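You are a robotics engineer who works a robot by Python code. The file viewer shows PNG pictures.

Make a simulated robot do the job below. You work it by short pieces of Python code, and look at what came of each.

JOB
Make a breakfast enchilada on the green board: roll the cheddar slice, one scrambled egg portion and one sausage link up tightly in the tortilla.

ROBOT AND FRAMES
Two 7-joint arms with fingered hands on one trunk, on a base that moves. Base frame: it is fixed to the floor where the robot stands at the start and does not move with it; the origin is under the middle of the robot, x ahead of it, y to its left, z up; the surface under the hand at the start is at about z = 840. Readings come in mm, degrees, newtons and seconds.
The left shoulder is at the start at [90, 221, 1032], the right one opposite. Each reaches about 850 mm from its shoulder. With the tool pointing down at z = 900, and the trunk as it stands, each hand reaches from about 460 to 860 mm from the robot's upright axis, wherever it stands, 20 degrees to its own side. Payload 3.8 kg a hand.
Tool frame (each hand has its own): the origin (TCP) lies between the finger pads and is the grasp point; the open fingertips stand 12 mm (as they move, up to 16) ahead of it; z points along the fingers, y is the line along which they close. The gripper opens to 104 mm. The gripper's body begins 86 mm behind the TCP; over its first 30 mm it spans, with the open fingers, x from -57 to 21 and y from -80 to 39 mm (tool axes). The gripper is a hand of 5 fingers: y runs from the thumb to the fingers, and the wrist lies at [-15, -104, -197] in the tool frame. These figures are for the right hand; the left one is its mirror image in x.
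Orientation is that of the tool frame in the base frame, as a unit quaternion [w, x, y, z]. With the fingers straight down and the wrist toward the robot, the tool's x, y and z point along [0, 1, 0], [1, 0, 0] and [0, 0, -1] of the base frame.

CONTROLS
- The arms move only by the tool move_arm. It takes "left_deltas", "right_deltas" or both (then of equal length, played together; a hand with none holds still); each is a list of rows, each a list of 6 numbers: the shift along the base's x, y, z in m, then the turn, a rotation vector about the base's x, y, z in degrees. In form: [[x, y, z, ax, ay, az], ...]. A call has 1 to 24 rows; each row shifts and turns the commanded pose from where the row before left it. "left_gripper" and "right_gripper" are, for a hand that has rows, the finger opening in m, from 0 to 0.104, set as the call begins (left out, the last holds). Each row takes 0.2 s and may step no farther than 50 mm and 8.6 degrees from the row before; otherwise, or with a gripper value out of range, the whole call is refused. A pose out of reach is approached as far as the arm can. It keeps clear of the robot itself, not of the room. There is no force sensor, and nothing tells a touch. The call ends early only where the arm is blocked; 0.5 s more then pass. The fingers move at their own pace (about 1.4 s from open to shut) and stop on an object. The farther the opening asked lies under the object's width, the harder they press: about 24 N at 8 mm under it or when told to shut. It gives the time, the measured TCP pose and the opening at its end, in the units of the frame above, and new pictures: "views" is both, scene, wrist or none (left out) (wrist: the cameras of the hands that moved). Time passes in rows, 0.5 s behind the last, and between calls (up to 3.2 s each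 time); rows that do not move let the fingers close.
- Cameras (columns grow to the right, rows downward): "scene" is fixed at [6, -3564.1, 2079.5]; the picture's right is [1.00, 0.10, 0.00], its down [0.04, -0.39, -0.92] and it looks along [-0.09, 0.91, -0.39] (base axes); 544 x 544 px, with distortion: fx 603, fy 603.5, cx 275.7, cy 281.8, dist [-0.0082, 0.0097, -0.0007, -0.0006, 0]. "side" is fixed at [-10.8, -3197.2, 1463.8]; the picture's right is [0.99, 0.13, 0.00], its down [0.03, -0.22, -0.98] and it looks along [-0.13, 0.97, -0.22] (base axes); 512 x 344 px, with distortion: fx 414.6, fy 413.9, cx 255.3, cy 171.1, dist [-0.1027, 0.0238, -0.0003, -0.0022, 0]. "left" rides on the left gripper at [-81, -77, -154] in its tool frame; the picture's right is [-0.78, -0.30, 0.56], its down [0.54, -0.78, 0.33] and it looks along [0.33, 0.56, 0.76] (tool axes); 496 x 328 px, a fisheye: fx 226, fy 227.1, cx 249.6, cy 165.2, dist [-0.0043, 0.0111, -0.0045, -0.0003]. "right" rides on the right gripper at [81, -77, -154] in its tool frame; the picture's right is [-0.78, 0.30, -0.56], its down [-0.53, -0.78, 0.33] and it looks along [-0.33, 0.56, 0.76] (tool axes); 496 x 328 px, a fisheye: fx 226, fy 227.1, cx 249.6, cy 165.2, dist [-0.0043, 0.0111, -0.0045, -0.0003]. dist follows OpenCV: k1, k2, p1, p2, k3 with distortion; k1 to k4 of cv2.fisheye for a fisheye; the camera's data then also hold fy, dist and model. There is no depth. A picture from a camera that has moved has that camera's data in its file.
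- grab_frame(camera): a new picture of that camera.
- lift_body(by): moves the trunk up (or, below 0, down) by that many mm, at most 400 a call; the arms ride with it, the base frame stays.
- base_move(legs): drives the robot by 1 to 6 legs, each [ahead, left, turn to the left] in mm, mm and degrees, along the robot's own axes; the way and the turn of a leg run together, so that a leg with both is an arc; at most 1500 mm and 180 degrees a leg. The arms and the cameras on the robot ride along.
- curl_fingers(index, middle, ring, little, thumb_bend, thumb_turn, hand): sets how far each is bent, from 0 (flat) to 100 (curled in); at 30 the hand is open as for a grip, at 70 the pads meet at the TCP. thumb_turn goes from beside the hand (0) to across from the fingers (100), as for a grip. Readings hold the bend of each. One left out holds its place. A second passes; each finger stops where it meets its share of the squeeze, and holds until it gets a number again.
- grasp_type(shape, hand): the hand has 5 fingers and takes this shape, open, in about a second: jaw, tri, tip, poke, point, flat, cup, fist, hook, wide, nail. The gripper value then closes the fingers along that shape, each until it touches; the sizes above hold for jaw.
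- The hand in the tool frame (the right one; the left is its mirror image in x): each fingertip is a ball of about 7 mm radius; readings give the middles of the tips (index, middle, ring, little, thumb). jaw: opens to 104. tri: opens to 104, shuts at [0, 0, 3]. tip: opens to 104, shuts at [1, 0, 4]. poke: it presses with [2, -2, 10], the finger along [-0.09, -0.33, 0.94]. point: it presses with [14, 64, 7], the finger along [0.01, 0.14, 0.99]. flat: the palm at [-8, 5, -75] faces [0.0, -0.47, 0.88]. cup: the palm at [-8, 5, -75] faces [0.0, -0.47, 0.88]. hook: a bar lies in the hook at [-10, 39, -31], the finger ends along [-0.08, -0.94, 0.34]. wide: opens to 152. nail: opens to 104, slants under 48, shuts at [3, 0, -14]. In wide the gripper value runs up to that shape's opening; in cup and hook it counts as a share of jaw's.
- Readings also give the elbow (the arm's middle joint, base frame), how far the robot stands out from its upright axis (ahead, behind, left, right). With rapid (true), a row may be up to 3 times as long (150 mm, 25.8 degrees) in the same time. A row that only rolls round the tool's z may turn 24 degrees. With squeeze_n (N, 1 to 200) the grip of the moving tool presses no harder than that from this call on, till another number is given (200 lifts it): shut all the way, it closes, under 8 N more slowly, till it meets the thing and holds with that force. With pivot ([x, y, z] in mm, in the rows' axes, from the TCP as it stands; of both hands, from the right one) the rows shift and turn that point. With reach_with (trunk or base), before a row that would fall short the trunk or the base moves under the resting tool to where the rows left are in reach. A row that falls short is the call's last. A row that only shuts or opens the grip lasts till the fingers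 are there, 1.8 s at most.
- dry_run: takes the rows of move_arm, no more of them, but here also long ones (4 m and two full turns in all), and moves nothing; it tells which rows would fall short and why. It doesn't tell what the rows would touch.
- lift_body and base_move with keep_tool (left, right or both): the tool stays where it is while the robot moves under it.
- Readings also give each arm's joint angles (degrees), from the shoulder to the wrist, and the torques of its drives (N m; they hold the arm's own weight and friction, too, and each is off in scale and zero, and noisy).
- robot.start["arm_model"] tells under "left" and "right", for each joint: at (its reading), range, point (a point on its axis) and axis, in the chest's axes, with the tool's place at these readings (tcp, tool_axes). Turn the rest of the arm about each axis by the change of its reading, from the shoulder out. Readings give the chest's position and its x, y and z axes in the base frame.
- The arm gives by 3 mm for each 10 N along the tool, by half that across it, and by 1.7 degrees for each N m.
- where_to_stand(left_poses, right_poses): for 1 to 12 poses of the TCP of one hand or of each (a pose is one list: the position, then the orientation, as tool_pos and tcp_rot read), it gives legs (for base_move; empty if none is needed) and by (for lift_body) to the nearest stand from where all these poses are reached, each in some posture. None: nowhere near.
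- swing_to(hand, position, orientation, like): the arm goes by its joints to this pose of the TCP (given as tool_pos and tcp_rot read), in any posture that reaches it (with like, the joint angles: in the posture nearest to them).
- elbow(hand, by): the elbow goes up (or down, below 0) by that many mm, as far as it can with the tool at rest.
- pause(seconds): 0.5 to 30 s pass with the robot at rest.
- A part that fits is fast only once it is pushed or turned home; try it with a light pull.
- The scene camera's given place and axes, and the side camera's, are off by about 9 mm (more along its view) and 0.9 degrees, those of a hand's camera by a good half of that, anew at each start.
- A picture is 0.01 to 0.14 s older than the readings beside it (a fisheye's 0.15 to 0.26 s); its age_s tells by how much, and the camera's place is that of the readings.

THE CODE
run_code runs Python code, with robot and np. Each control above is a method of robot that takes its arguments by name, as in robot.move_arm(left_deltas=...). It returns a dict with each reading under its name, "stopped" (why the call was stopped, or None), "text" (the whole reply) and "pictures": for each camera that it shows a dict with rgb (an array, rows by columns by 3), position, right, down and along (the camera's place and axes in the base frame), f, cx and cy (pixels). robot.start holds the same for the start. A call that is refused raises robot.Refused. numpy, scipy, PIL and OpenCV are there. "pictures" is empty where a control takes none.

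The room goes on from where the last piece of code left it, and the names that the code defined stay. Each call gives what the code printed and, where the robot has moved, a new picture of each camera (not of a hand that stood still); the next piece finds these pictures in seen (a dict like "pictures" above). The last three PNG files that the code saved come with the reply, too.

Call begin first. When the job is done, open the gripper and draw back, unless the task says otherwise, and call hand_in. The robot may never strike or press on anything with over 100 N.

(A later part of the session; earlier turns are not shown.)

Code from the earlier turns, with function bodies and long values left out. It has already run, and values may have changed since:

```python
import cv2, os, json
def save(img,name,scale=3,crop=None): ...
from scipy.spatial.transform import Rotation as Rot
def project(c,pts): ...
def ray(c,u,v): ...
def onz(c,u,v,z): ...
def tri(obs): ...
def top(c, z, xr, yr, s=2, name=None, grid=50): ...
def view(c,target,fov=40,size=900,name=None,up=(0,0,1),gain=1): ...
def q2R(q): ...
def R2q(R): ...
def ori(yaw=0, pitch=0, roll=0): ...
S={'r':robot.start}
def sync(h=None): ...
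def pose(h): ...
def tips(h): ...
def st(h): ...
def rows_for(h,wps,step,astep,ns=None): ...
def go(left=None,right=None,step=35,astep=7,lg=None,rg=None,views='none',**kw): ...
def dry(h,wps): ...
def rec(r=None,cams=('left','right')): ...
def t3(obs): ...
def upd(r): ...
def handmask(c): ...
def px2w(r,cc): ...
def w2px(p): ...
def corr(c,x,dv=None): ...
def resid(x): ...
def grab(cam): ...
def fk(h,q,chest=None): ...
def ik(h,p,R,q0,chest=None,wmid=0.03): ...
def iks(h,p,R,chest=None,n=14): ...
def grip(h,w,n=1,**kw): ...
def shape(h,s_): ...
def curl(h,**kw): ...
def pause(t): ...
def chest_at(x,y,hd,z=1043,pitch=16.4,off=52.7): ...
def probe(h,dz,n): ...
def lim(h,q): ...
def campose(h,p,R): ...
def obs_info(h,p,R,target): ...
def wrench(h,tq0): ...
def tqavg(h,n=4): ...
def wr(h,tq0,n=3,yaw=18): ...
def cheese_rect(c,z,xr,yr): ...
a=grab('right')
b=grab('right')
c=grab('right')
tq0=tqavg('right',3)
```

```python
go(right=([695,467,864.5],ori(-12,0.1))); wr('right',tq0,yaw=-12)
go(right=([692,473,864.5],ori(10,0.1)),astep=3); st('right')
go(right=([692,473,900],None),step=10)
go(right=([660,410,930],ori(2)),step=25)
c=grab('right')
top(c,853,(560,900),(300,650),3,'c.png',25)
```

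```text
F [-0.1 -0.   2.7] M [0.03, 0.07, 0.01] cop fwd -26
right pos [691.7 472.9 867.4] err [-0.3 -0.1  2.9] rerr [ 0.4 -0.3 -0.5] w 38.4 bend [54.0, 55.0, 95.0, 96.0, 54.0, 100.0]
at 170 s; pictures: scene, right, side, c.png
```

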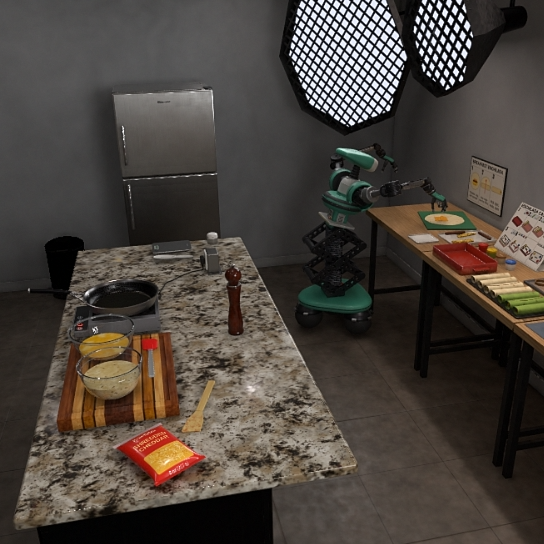

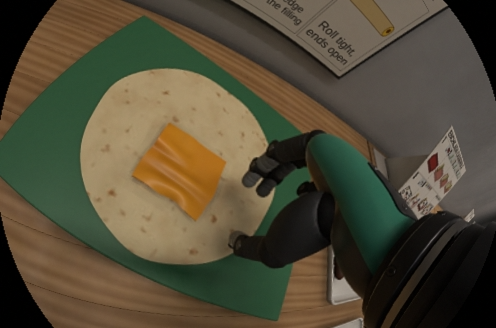

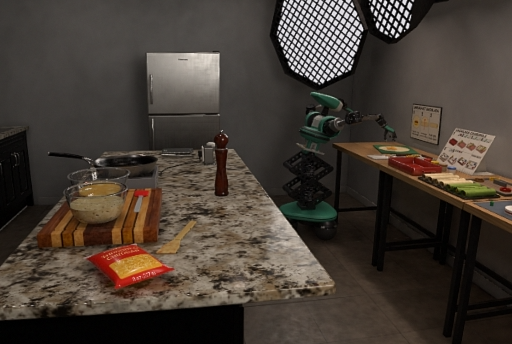

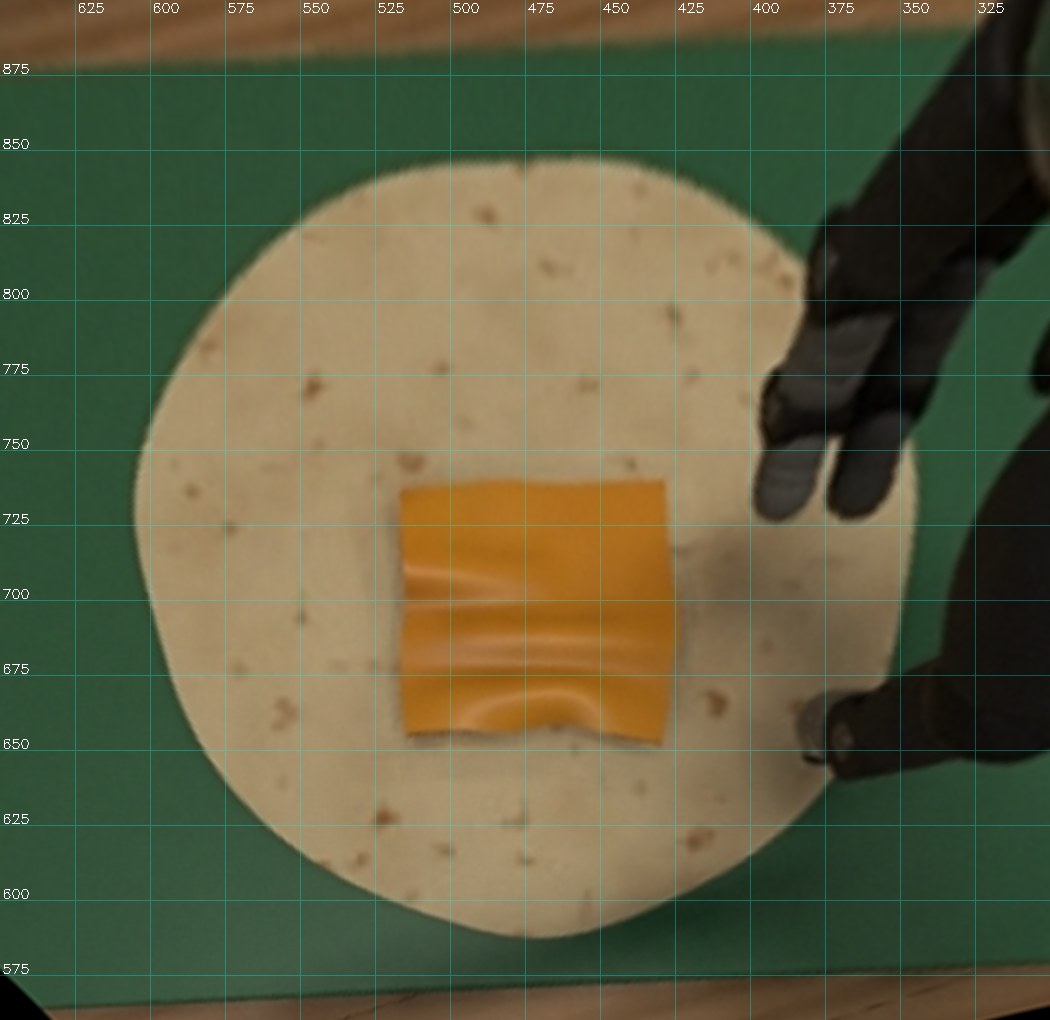

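```python
def rel(p):
    x,y,hd=S['r']['robot x, y, heading']; return np.array([x,y,0])+Rot.from_euler('z',hd,degrees=True).apply(p)
go(right=(rel([470,-400,1060]),ori(18)))
go(left=(rel([520,300,1050]),ori(5)))
st('right');st('left')
for stand in [(140,150,0),(150,100,5),(120,200,-5),(170,60,10)]:
    ch=chest_at(*stand); print(stand, 427-.949*stand[0]-.316*stand[1])
    for p,R in [([812,143,860],ori(-61)),([746,180,860],ori(-72)),([675,474,868],ori(2)),([600,474,865],ori(2,30)),([700,474,880],ori(2,-50))]:
        q,e=ik('left',np.array(p,float),R,np.array([0,110,25,80,105,-60,0.]),ch); print('  ',p,np.round(q),round(e,1),fk('left',q,ch)[2][3])
```

```text
right pos [ 565.   300.9 1060.3] err [0.  1.8 0.3] rerr [ 0.2  0.  -0.2] w 39.9 bend [55.0, 55.0, 95.0, 96.0, 55.0, 100.0]
left pos [ 398.4  981.7 1048.7] err [ 1.   1.1 -1.3] rerr [0.1 0.4 0.1] w 103.6 bend [30.0, 30.0, 30.0, 30.0, 30.0, 97.0]
(140, 150, 0) 246.73999999999998
   [812, 143, 860] [-66. 147.  81.  82. 105. -40. -15.] 39.6 [ 489.9  505.5 1061.9]
   [746, 180, 860] [-61. 147.  76.  83. 120. -51. -32.] 0.0 [ 486.3  506.  1083.5]
   [675, 474, 868] [ -4. 105.  20. 121.  75. -54.  48.] 0.0 [ 287.5  649.7 1104.7]
   [600, 474, 865] [-28.  52.  45. 144.  44. -47.  29.] 25.1 [130.6 612.6 898.8]
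   [700, 474, 880] [-49. 141.  54.  59. 120. -95.  14.] 0.0 [ 458.4  536.8 1114.8]
(150, 100, 5) 253.04999999999998
   [812, 143, 860] [-66. 147.  81.  83. 108. -41. -21.] 41.6 [ 467.6  484.7 1061.9]
   [746, 180, 860] [-65. 147.  82.  81. 118. -56. -36.] 0.0 [ 467.   484.6 1067. ]
   [675, 474, 868] [ -9. 109.  24. 115.  82. -49.  39.] 0.0 [ 267.7  605.5 1115.7]
   [600, 474, 865] [-10.  36.  34. 144.  43. -57.  12.] 0.9 [126.7 507.2 819.5]
   [700, 474, 880] [-54. 146.  57.  49. 118. -98.   7.] 0.0 [ 454.5  491.7 1102.4]
(120, 200, -5) 249.92000000000002
   [812, 143, 860] [-66. 147.  80.  80. 103. -39. -11.] 43.8 [ 499.6  523.7 1061.6]
   [746, 180, 860] [-66. 147.  83.  80. 112. -54. -26.] 1.2 [ 499.5  523.6 1063.1]
   [675, 474, 868] [ -4. 106.  20. 123.  72. -57.  56.] 0.0 [ 310.9  683.8 1108.2]
   [600, 474, 865] [-26.  56.  43. 144.  41. -52.  38.] 39.9 [168.9 672.  909.5]
   [700, 474, 880] [-48. 139.  52.  62. 121. -94.  20.] 0.0 [ 464.2  566.5 1117.9]
(170, 60, 10) 246.71
   [812, 143, 860] [-66. 147.  81.  85. 110. -41. -25.] 43.9 [ 452.8  470.9 1062. ]
   [746, 180, 860] [-66. 147.  83.  83. 119. -57. -40.] 2.2 [ 452.8  470.7 1063.2]
   [675, 474, 868] [-15. 111.  29. 111.  86. -46.  31.] 0.0 [ 256.7  572.  1117.4]
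   [600, 474, 865] [ -7.  38.  34. 140.  50. -56.   5.] 0.0 [124.8 472.4 820.2]
   [700, 474, 880] [ -66.  147.   85.   45.   96. -106.    4.] 1.8 [ 452.8  470.7 1063.9]
at 174 s; pictures: scene, right, left, side
```

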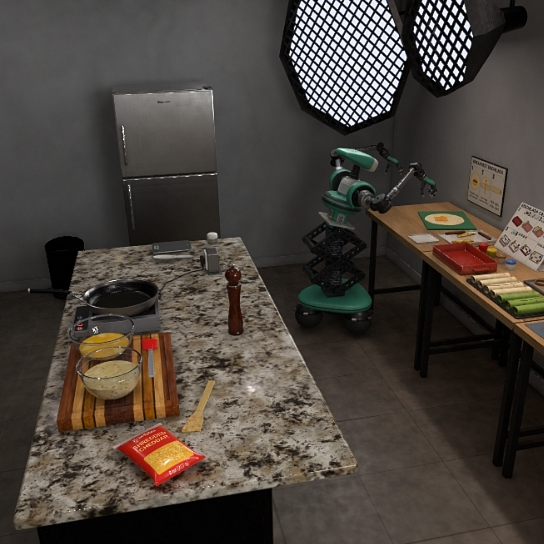

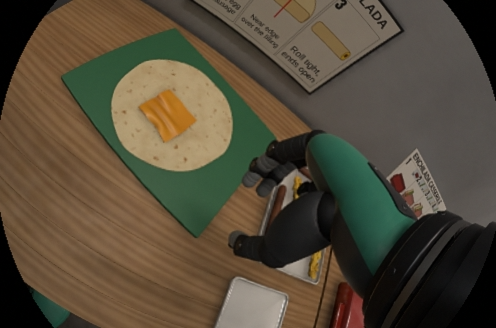

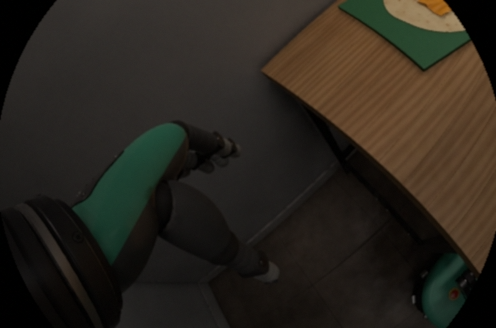

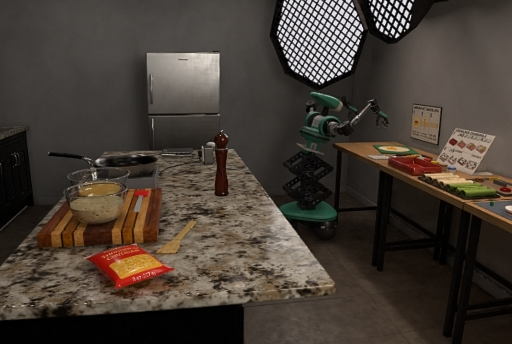

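```python
r=upd(robot.base_move(legs=[[-10,-505,0],[0,0,-18]])); sync(); print(r['robot x, y, heading']); st('right'); st('left')
shape('left','tri'); grip('left',55)
dry('left',[([780,160,960],ori(-61)),([812,143,960],ori(-61)),([812,143,860],ori(-61))])
```

```text
[142.0, 54.2, -0.1]
right pos [ 606.7 -345.7 1060.9] err [0. 0. 0.] rerr [0. 0. 0.] w 39.9 bend [55.0, 55.0, 95.0, 96.0, 55.0, 100.0]
left pos [ 663.1  353.4 1049.2] err [0. 0. 0.] rerr [0. 0. 0.] w 103.6 bend [30.0, 30.0, 30.0, 30.0, 30.0, 97.0]
left hand would fall short: row 2 (row 2: joint 2 at its end (1 is at the shoulder); short by 9.0 mm and 0.0 degrees; another posture of the arm reaches the last pose; with reach_with the robot looks for a place from which the rows are in reach)
left fingertips at the last pose, as now bent (base frame): [[820.0, 108.0, 856.0], [837.0, 116.0, 856.0], [830.0, 161.0, 915.0], [840.0, 167.0, 922.0], [795.0, 173.0, 857.0]]
at 180 s; pictures: scene, right, left, side
```

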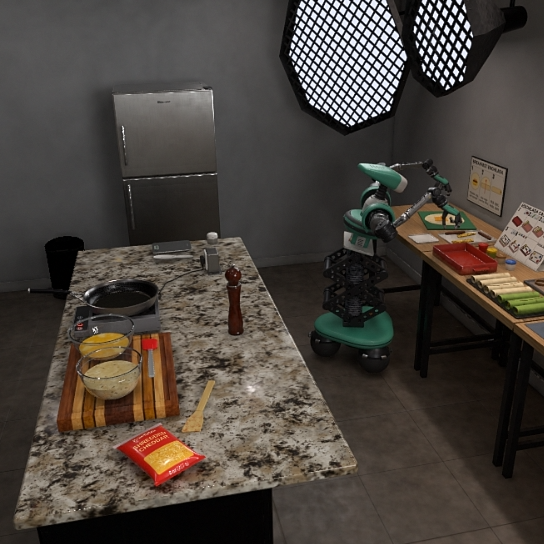

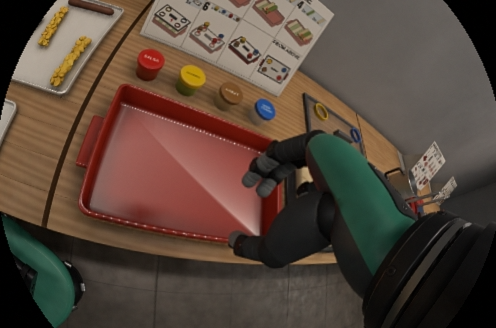

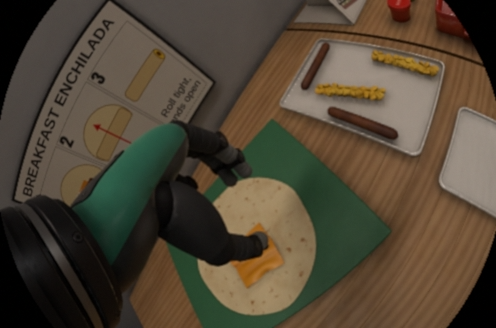

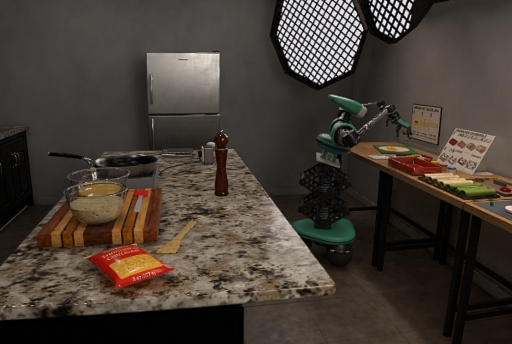

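```python
r=upd(robot.base_move(legs=[[20,-55,0]])); sync(); print(r['robot x, y, heading'])
go(left=([790,190,950],ori(-61)),lg=42); st('left'); a=grab('left')
go(left=([812,143,905],ori(-61,0.4)),step=20); st('left'); b=grab('left')
top(a,852,(660,960),(20,260),3.3,'a.png',25); top(b,852,(660,960),(20,260),3.3,'b.png',25); save(b,'c.png',3)
print(S['r']['left_joint angles'])
```

```text
[162.9, -5.0, -0.4]
left pos [790.6 189.4 951. ] err [ 0.6 -0.6  1. ] rerr [0.1 0.1 0.2] w 42.6 bend [54.0, 54.0, 95.0, 96.0, 54.0, 100.0]
left pos [812.7 139.8 905.5] err [ 0.7 -3.2  0.5] rerr [0.2 0.  0.1] w 42.7 bend [54.0, 54.0, 95.0, 96.0, 54.0, 100.0]
[-46.6, 140.9, 59.6, 75.8, 136.0, -52.6, -39.7]
at 186 s; pictures: scene, right, left, side, a.png, b.png, c.png
```

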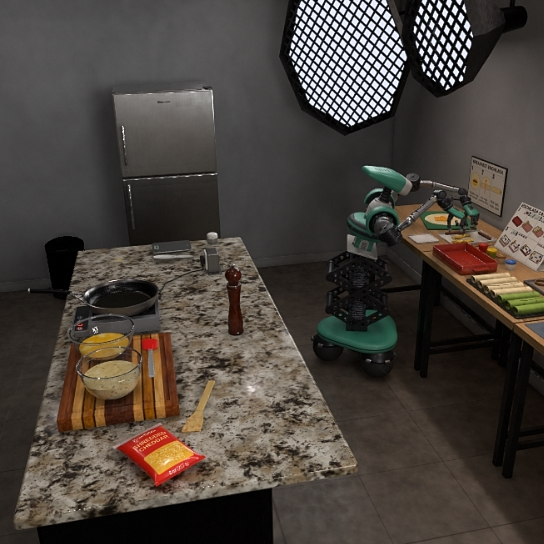

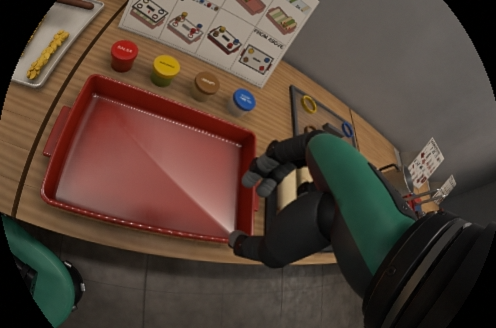

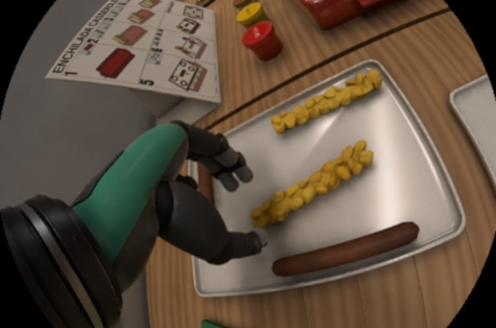

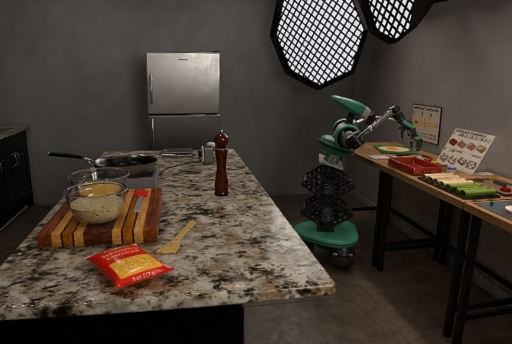

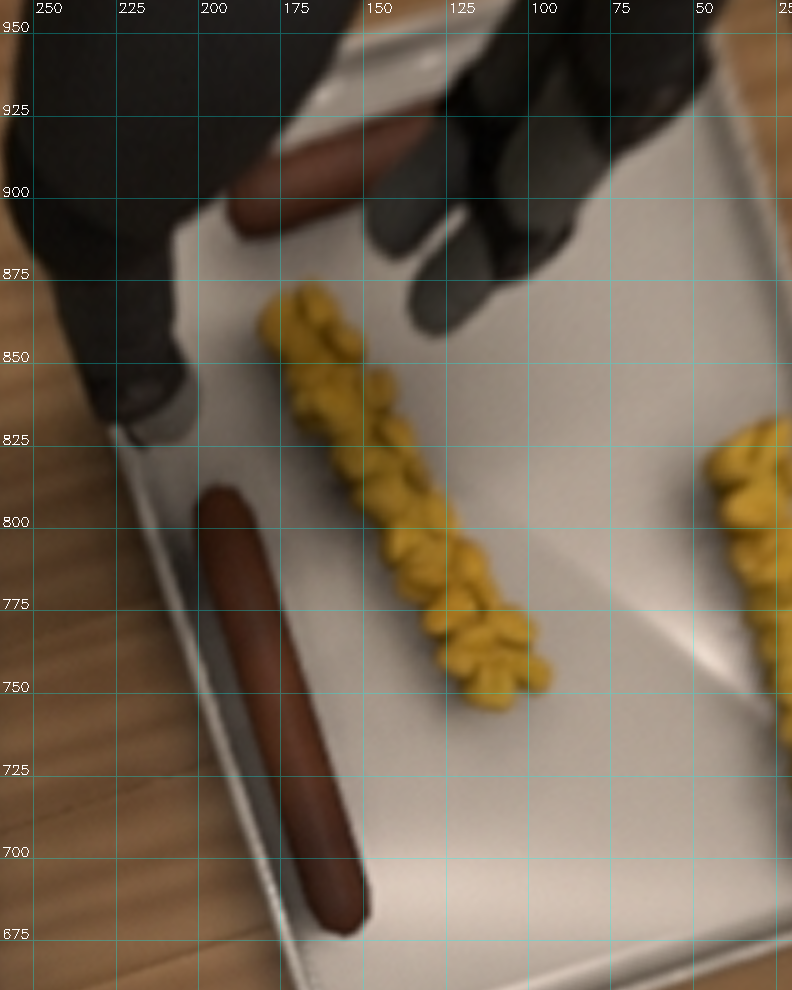

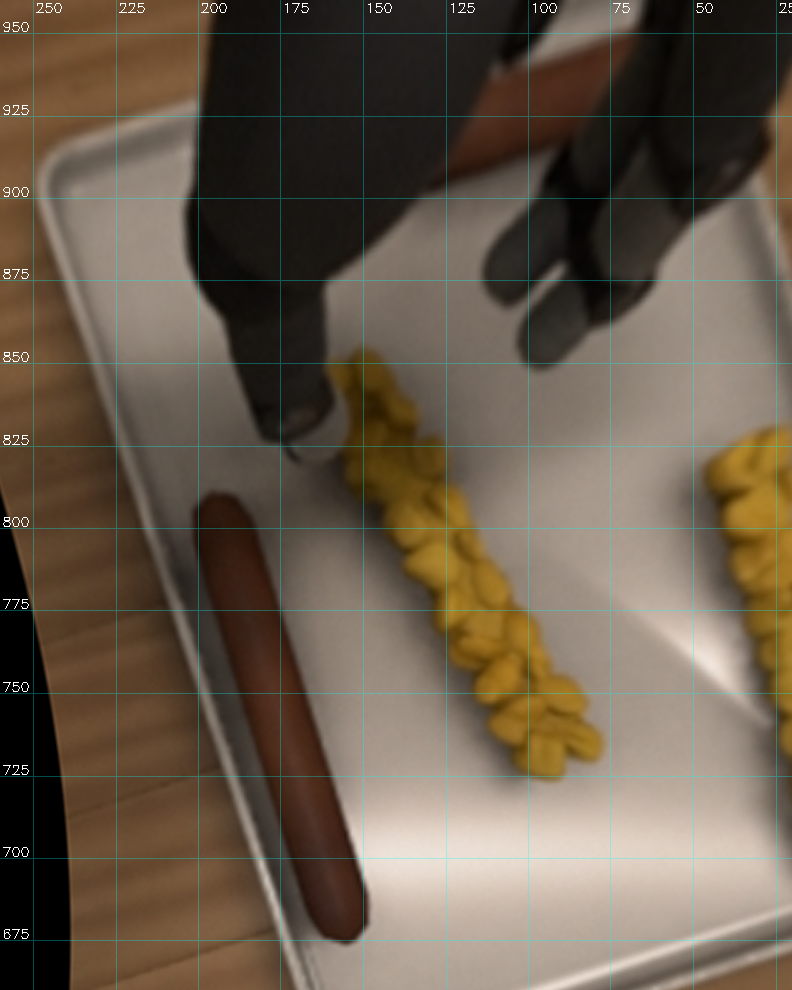

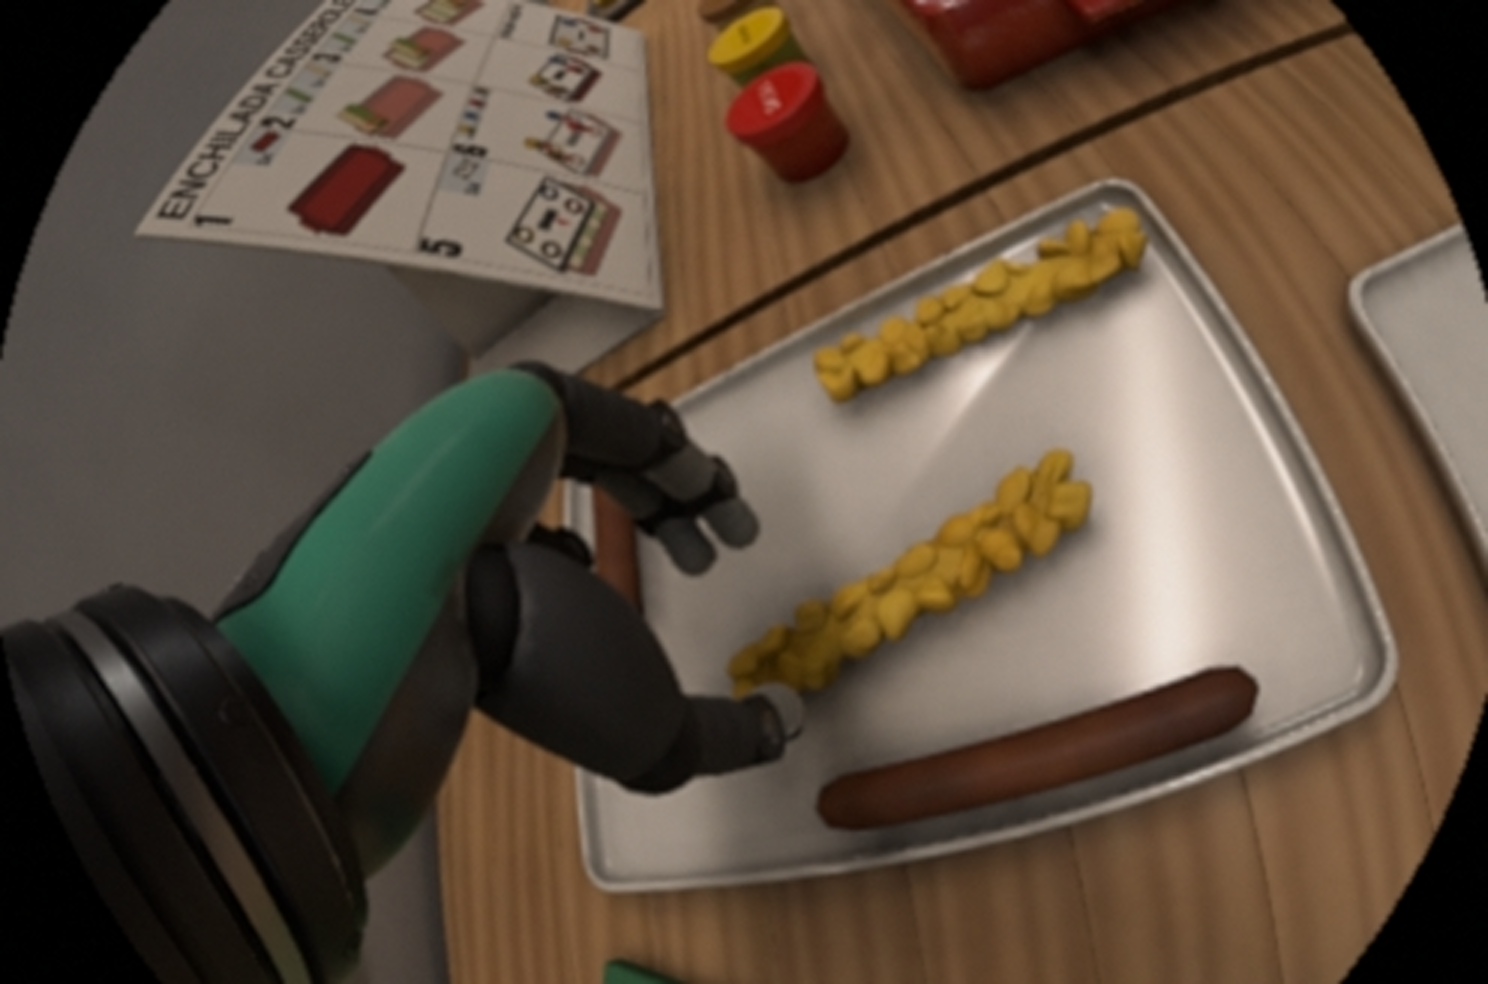

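```python
def rod(c,z,xr,yr,kind,near,s=2):
    im=top(c,z,xr,yr,s,grid=0); hsv=cv2.cvtColor(im,cv2.COLOR_RGB2HSV).astype(int)
    if kind=='egg': m=(hsv[...,1]>170)&(hsv[...,0]>=18)&(hsv[...,0]<30)&(hsv[...,2]>45)
    else: m=(hsv[...,1]>110)&(hsv[...,0]<=10)&(hsv[...,2]<125)&(hsv[...,2]>28)
    m=cv2.morphologyEx(m.astype(np.uint8),cv2.MORPH_CLOSE,np.ones((5,5)))
    cs,_=cv2.findContours(m,cv2.RETR_EXTERNAL,cv2.CHAIN_APPROX_NONE); best=None
    for k in cs:
        if cv2.contourArea(k)<600*s*s: continue
        b=cv2.boxPoints(cv2.minAreaRect(k)); w=np.stack([xr[1]-b[:,1]/s,yr[1]-b[:,0]/s],1); cen=w.mean(0)
        e1,e2=w[1]-w[0],w[2]-w[1]
        if np.linalg.norm(e1)<np.linalg.norm(e2): e1,e2=e2,e1
        d=np.linalg.norm(cen-near)
        if best is None or d<best[0]: best=(d,cen,np.degrees(np.arctan2(e1[1],e1[0]))%180,np.linalg.norm(e1),np.linalg.norm(e2))
    return best[1:] if best else None
for c in (a,b): print(rod(c,852,(660,960),(20,260),'egg',(800,130)))
pause(2); c=grab('left'); print(rod(c,852,(660,960),(20,260),'egg',(800,130)))
go(left=([790,123,905],None),step=20); st('left'); c=grab('left'); print(rod(c,852,(660,960),(20,260),'egg',(800,130)),rod(c,853,(660,960),(20,260),'s',(745,175)))
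top(c,852,(660,960),(20,260),3.3,'a.png',25)
```

```text
(array([808.9, 138.4], dtype=float32), np.float32(31.315979), np.float32(140.42108), np.float32(29.898006))
(array([787.9, 123.2], dtype=float32), np.float32(29.24884), np.float32(141.503), np.float32(30.153828))
(array([767.3, 104.1], dtype=float32), np.float32(29.339966), np.float32(141.73549), np.float32(30.342407))
left pos [791.3 121.8 903.8] err [ 1.3 -1.2 -1.2] rerr [ 0.2 -0.1  0.1] w 42.7 bend [54.0, 54.0, 95.0, 96.0, 54.0, 100.0]
(array([764.2,  99.5], dtype=float32), np.float32(30.735489), np.float32(142.14867), np.float32(30.629662)) (array([739.4, 171.4], dtype=float32), np.float32(16.69925), np.float32(140.75258), np.float32(19.7791))
at 189 s; pictures: scene, left, side, a.png
```

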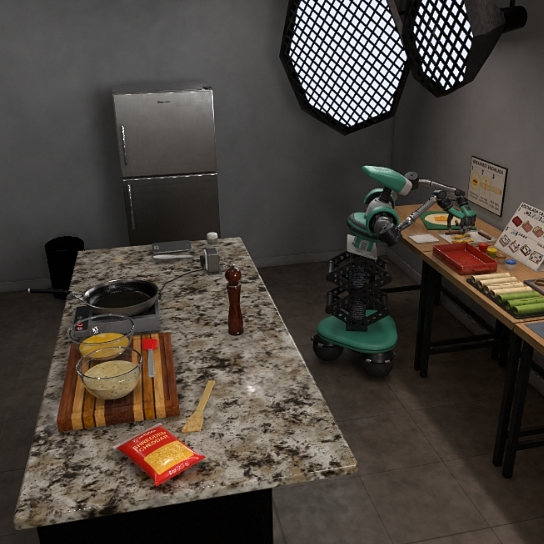

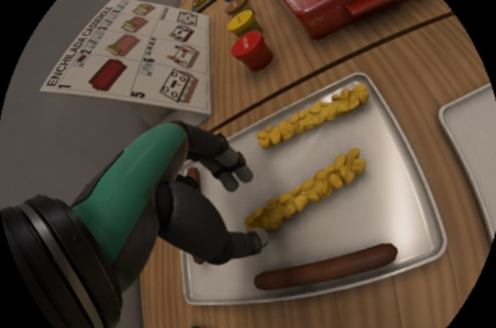

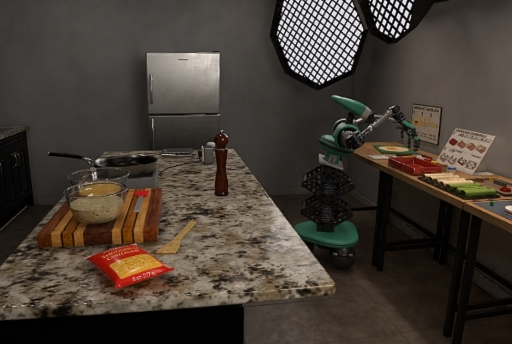

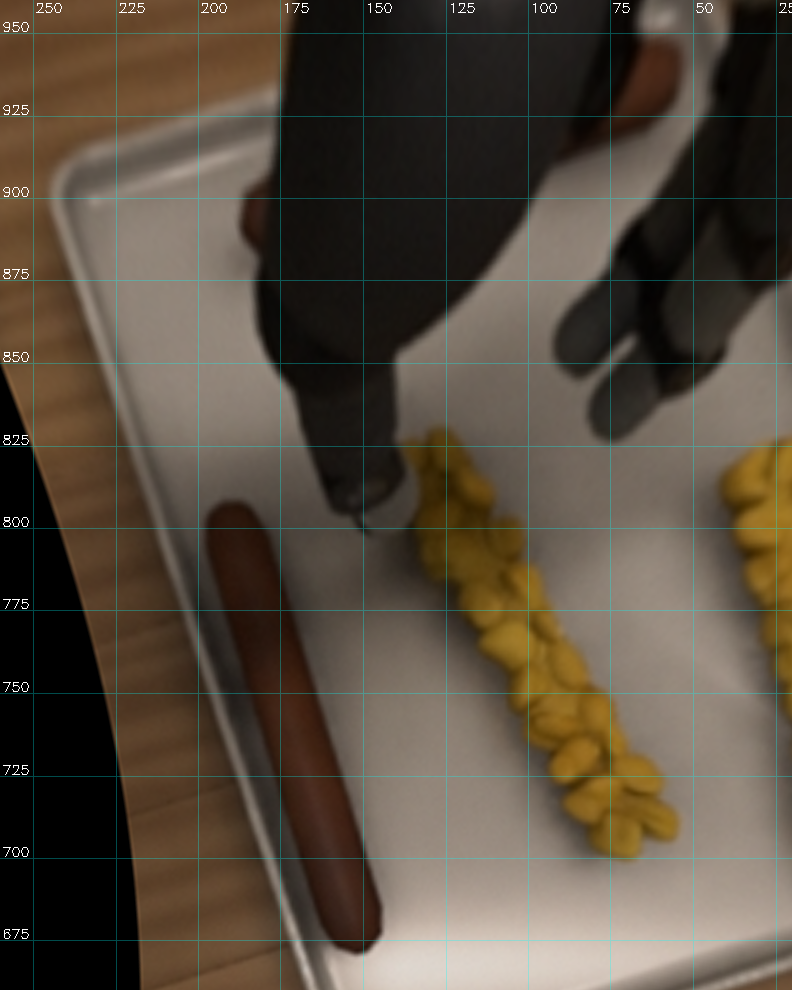

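```python
for i in range(3):
    pause(1.5); c=grab('left'); print(rod(c,852,(660,960),(20,260),'egg',(770,105)),rod(c,853,(660,960),(20,260),'s',(745,175)))
st('left')
```

```text
(array([767.5, 102.4], dtype=float32), np.float32(29.054596), np.float32(141.27354), np.float32(30.595507)) (array([743. , 173.6], dtype=float32), np.float32(16.69925), np.float32(141.08783), np.float32(19.587547))
(array([767.8, 101.5], dtype=float32), np.float32(31.02266), np.float32(141.5788), np.float32(30.952595)) (array([742.9, 173.5], dtype=float32), np.float32(16.69925), np.float32(140.94414), np.float32(19.539667))
(array([767.4, 102.6], dtype=float32), np.float32(29.24884), np.float32(141.31105), np.float32(30.834345)) (array([742.6, 173.5], dtype=float32), np.float32(16.6501), np.float32(140.41588), np.float32(19.618101))
left pos [791.5 121.8 903.9] err [ 1.5 -1.2 -1.1] rerr [ 0.2 -0.1  0.1] w 42.7 bend [54.0, 54.0, 95.0, 96.0, 54.0, 100.0]
at 193 s; pictures: scene, side
```

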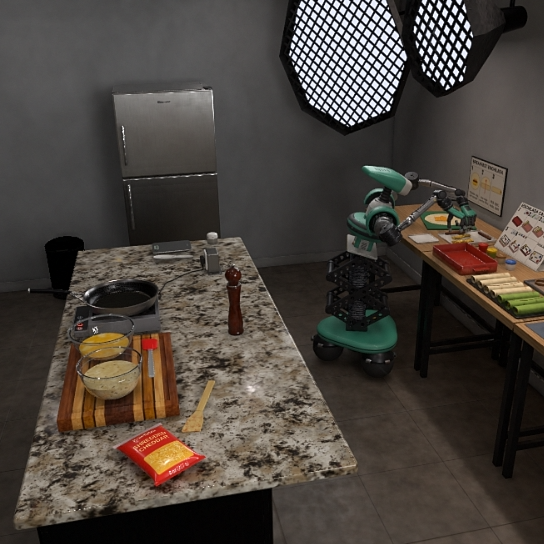

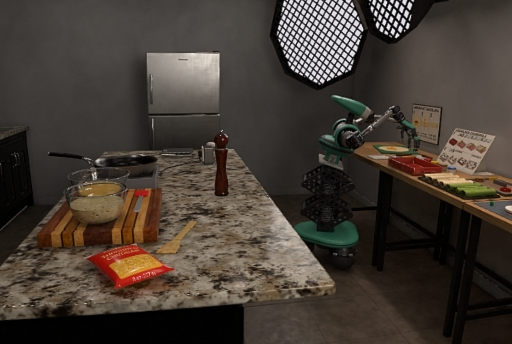

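```python
def look(cam):
    pause(0.5); return grab(cam)
go(left=([767.5,103.5,900],ori(-60.5,0.4)),step=20,lg=48)
go(left=([767.5,103.5,866],None),step=10)
probe('left',-3.5,2); st('left')
c=look('left'); print(rod(c,852,(660,960),(20,260),'egg',(770,105))); save(c,'a.png',4,(160,90,400,328))
```

```text
cmd 862.5 meas 862.9 tipz [858.9 860.1 859.5] bend [52.0, 52.0, 53.0] tq [12.68, 2.86, 12.27, -2.72, 0.06, 0.62, -0.1]
cmd 859.0 meas 859.6 tipz [855.6 856.8 856.2] bend [52.0, 52.0, 53.0] tq [12.83, 2.25, 12.77, -2.59, 0.02, 0.68, -0.1]
left pos [768.7 102.3 859.6] err [ 1.2 -1.2  0.6] rerr [-0.1 -0.   0. ] w 47.0 bend [52.0, 52.0, 95.0, 96.0, 53.0, 100.0]
(array([751.4,  93.8], dtype=float32), np.float32(30.037857), np.float32(104.71965), np.float32(29.74574))
at 197 s; pictures: scene, left, side, a.png
```

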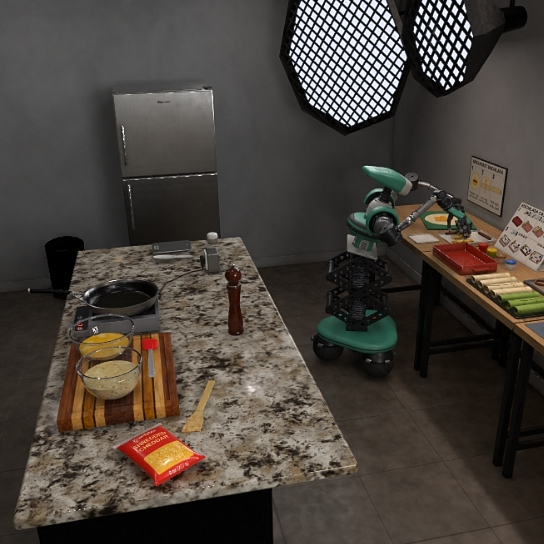

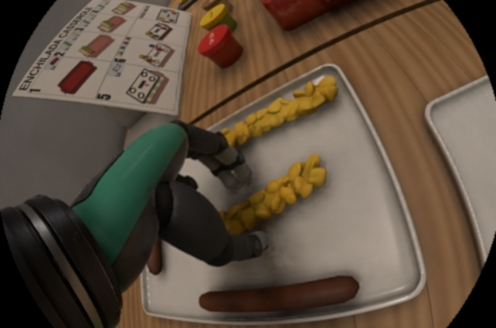

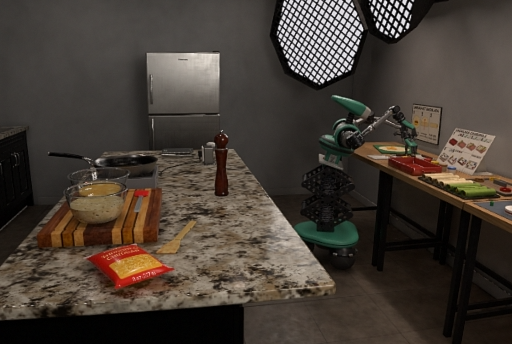

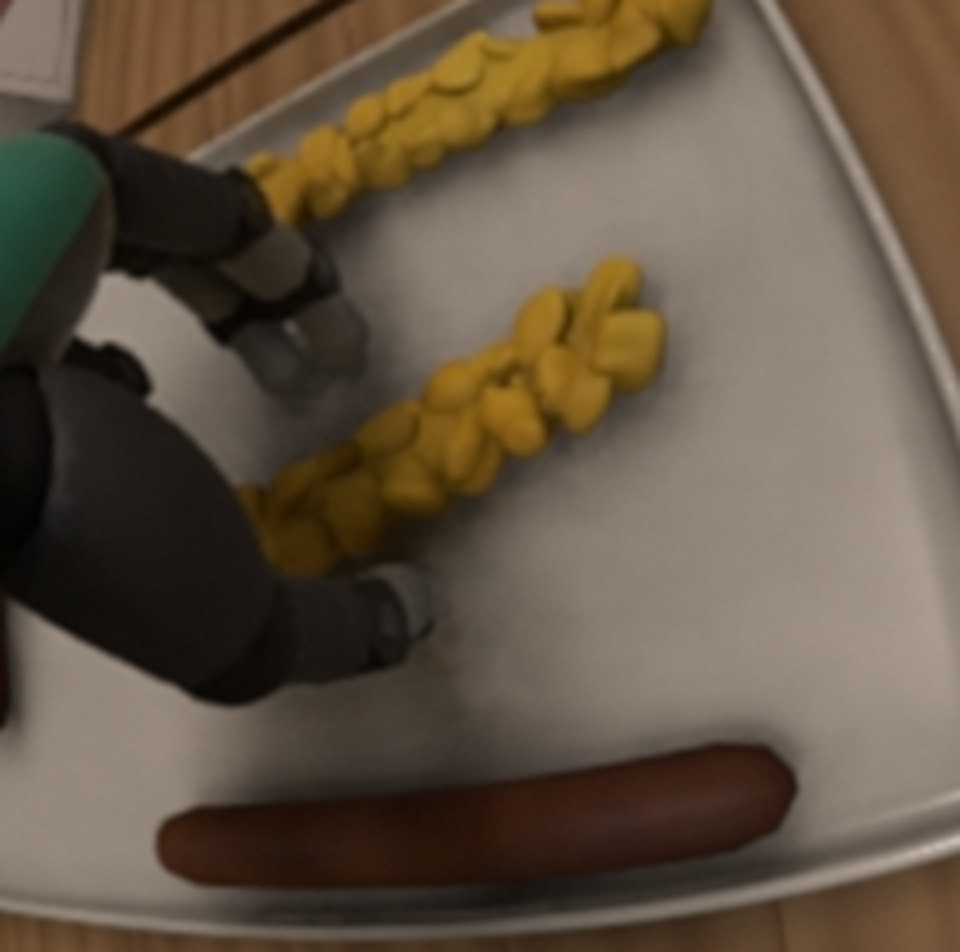

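```python
go(left=([767,104,857.5],None)); print(pose('left')[0],S['r']['left_joint torques'])
grip('left',0,n=1,squeeze_n=4); st('left'); pause(1); st('left'); print(S['r']['left_fingertips'])
a=look('left')
go(left=([767,104,890],None),step=8); st('left'); b=look('left')
save(a,'a.png',4,(160,90,400,328));save(b,'b.png',4,(160,90,400,328))
```

```text
[768.4 103.4 859. ] [11.97, 2.1, 12.65, -2.77, 0.08, 0.71, -0.11]
left pos [768.5 103.5 858.9] err [ 1.5 -0.5  1.4] rerr [ 0.1 -0.1 -0.1] w 28.3 bend [59.0, 59.0, 97.0, 98.0, 59.0, 100.0]
left pos [768.5 103.4 858.9] err [ 1.5 -0.6  1.4] rerr [ 0.2 -0.1 -0.1] w 25.2 bend [60.0, 60.0, 100.0, 100.0, 61.0, 100.0]
[[-9.7, 20.3, 4.2], [9.1, 19.6, 3.2], [25.0, -6.3, -62.4], [36.0, -6.0, -67.8], [0.2, -20.0, 3.2]]
left pos [767.3 103.4 889.4] err [ 0.3 -0.6 -0.6] rerr [ 0.  -0.   0.2] w 27.3 bend [60.0, 60.0, 100.0, 100.0, 60.0, 100.0]
at 202 s; pictures: scene, left, side, a.png, b.png
```

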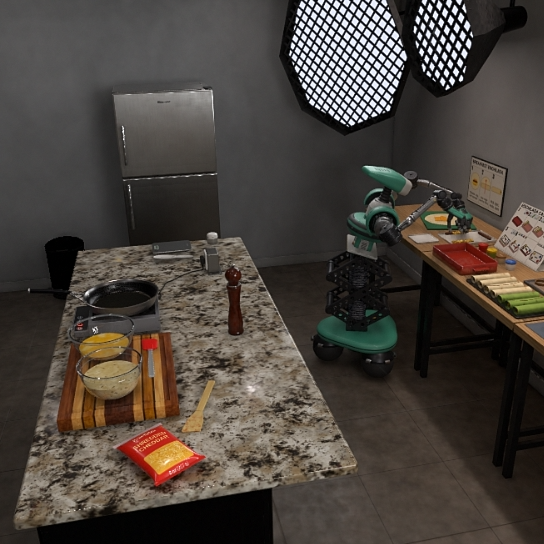

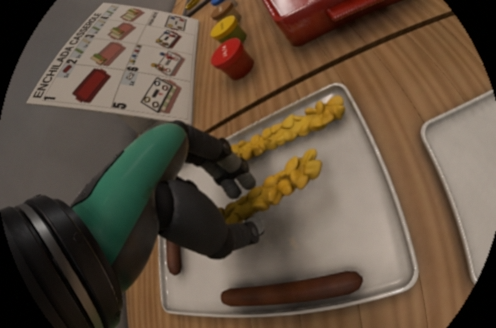

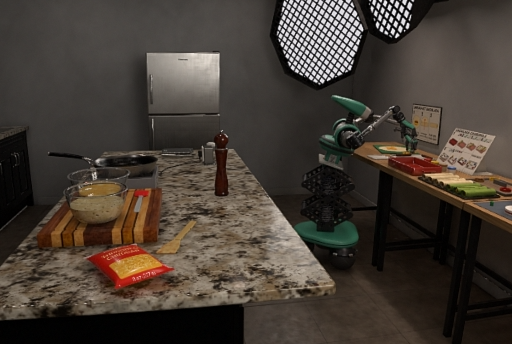

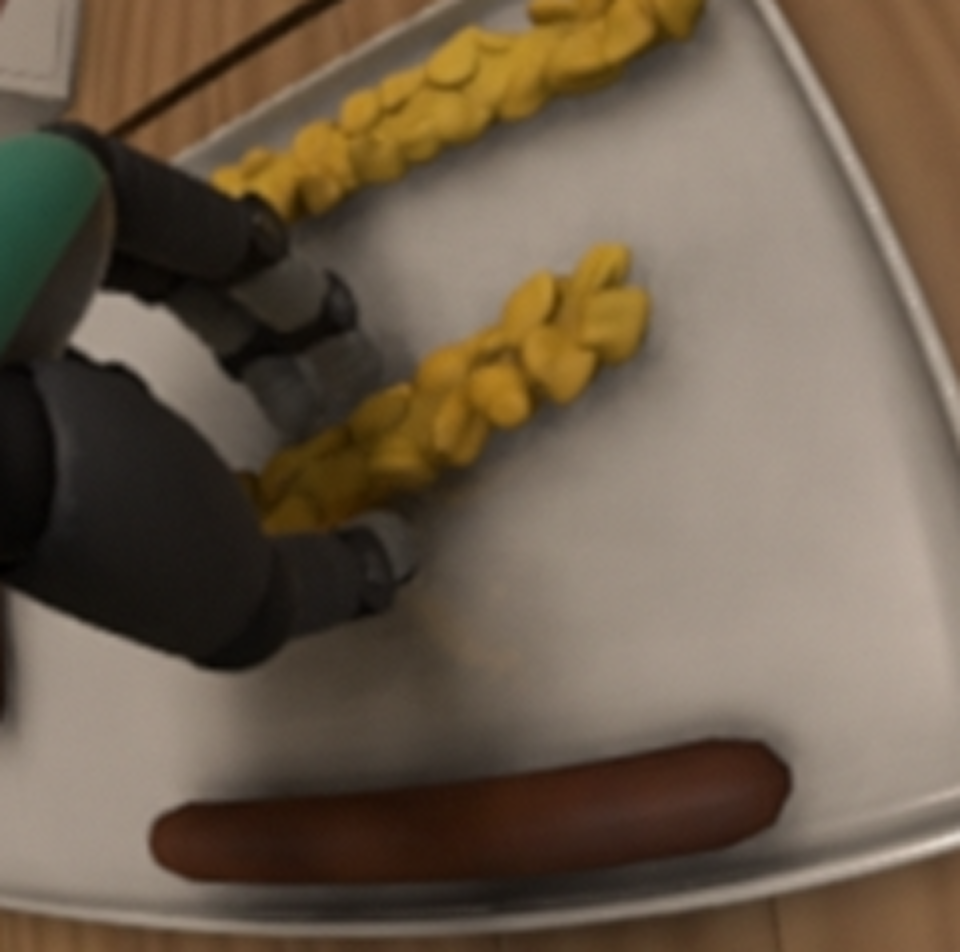

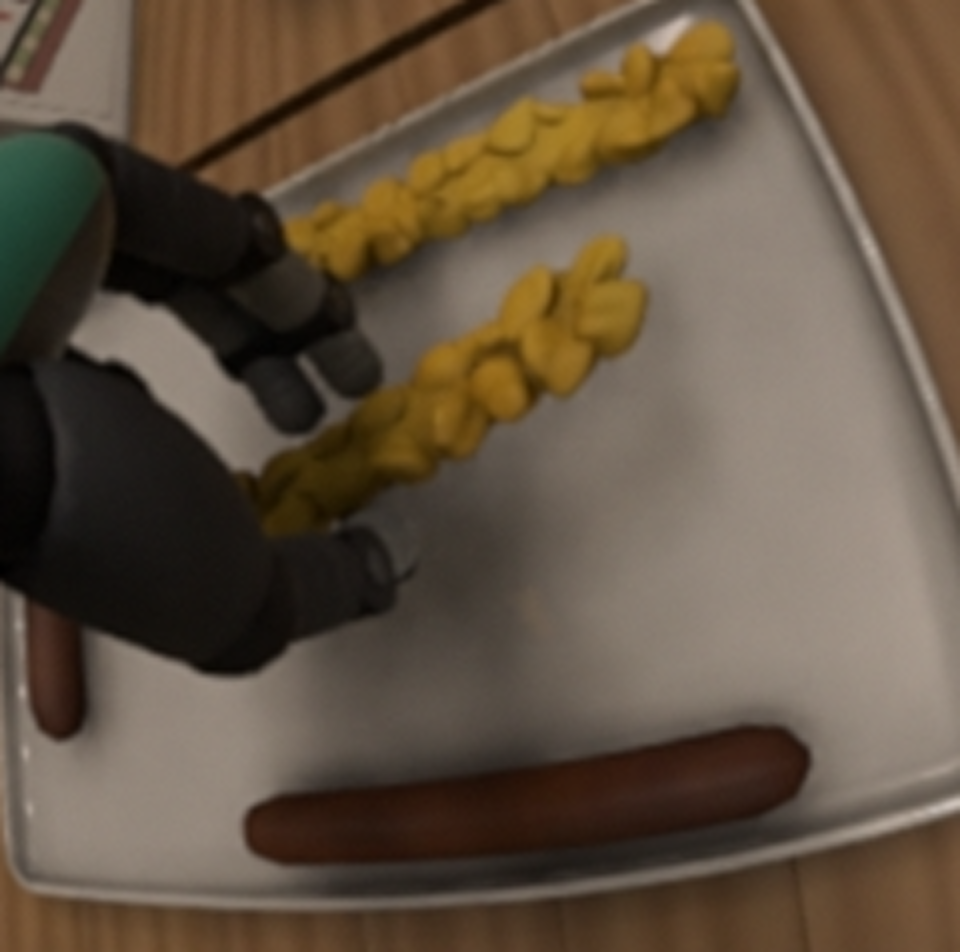

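```python
go(left=([760,130,925],None),step=15)
go(left=([685,474,925],ori(2,0.4)),step=25,astep=5); st('left')
a=look('left')
go(left=([685,474,880],None),step=10)
probe('left',-2.5,4)
b=look('left')
top(a,853,(560,900),(300,650),2.6,'a.png',25); save(b,'b.png',4,(160,70,420,328))
```

```text
left pos [685.2 473.1 926.5] err [ 0.2 -0.9  1.5] rerr [ 0.1  0.2 -0.2] w 24.5 bend [61.0, 61.0, 100.0, 100.0, 62.0, 100.0]
cmd 877.5 meas 877.2 tipz [873.3 873.7 873.5] bend [61.0, 60.0, 60.0] tq [5.66, 16.78, 13.83, 0.91, -0.41, 0.81, -0.12]
cmd 875.0 meas 876.1 tipz [872.2 872.6 872.4] bend [61.0, 60.0, 60.0] tq [5.88, 17.4, 14.46, 1.4, -0.32, 0.72, -0.18]
cmd 872.5 meas 872.5 tipz [868.6 869.  868.8] bend [61.0, 60.0, 60.0] tq [5.81, 16.96, 12.82, 1.02, -0.34, 0.77, -0.1]
cmd 870.0 meas 870.7 tipz [866.8 867.2 867. ] bend [61.0, 60.0, 60.0] tq [5.27, 16.17, 13.2, 1.34, -0.38, 0.8, -0.11]
at 213 s; pictures: scene, left, side, a.png, b.png
```

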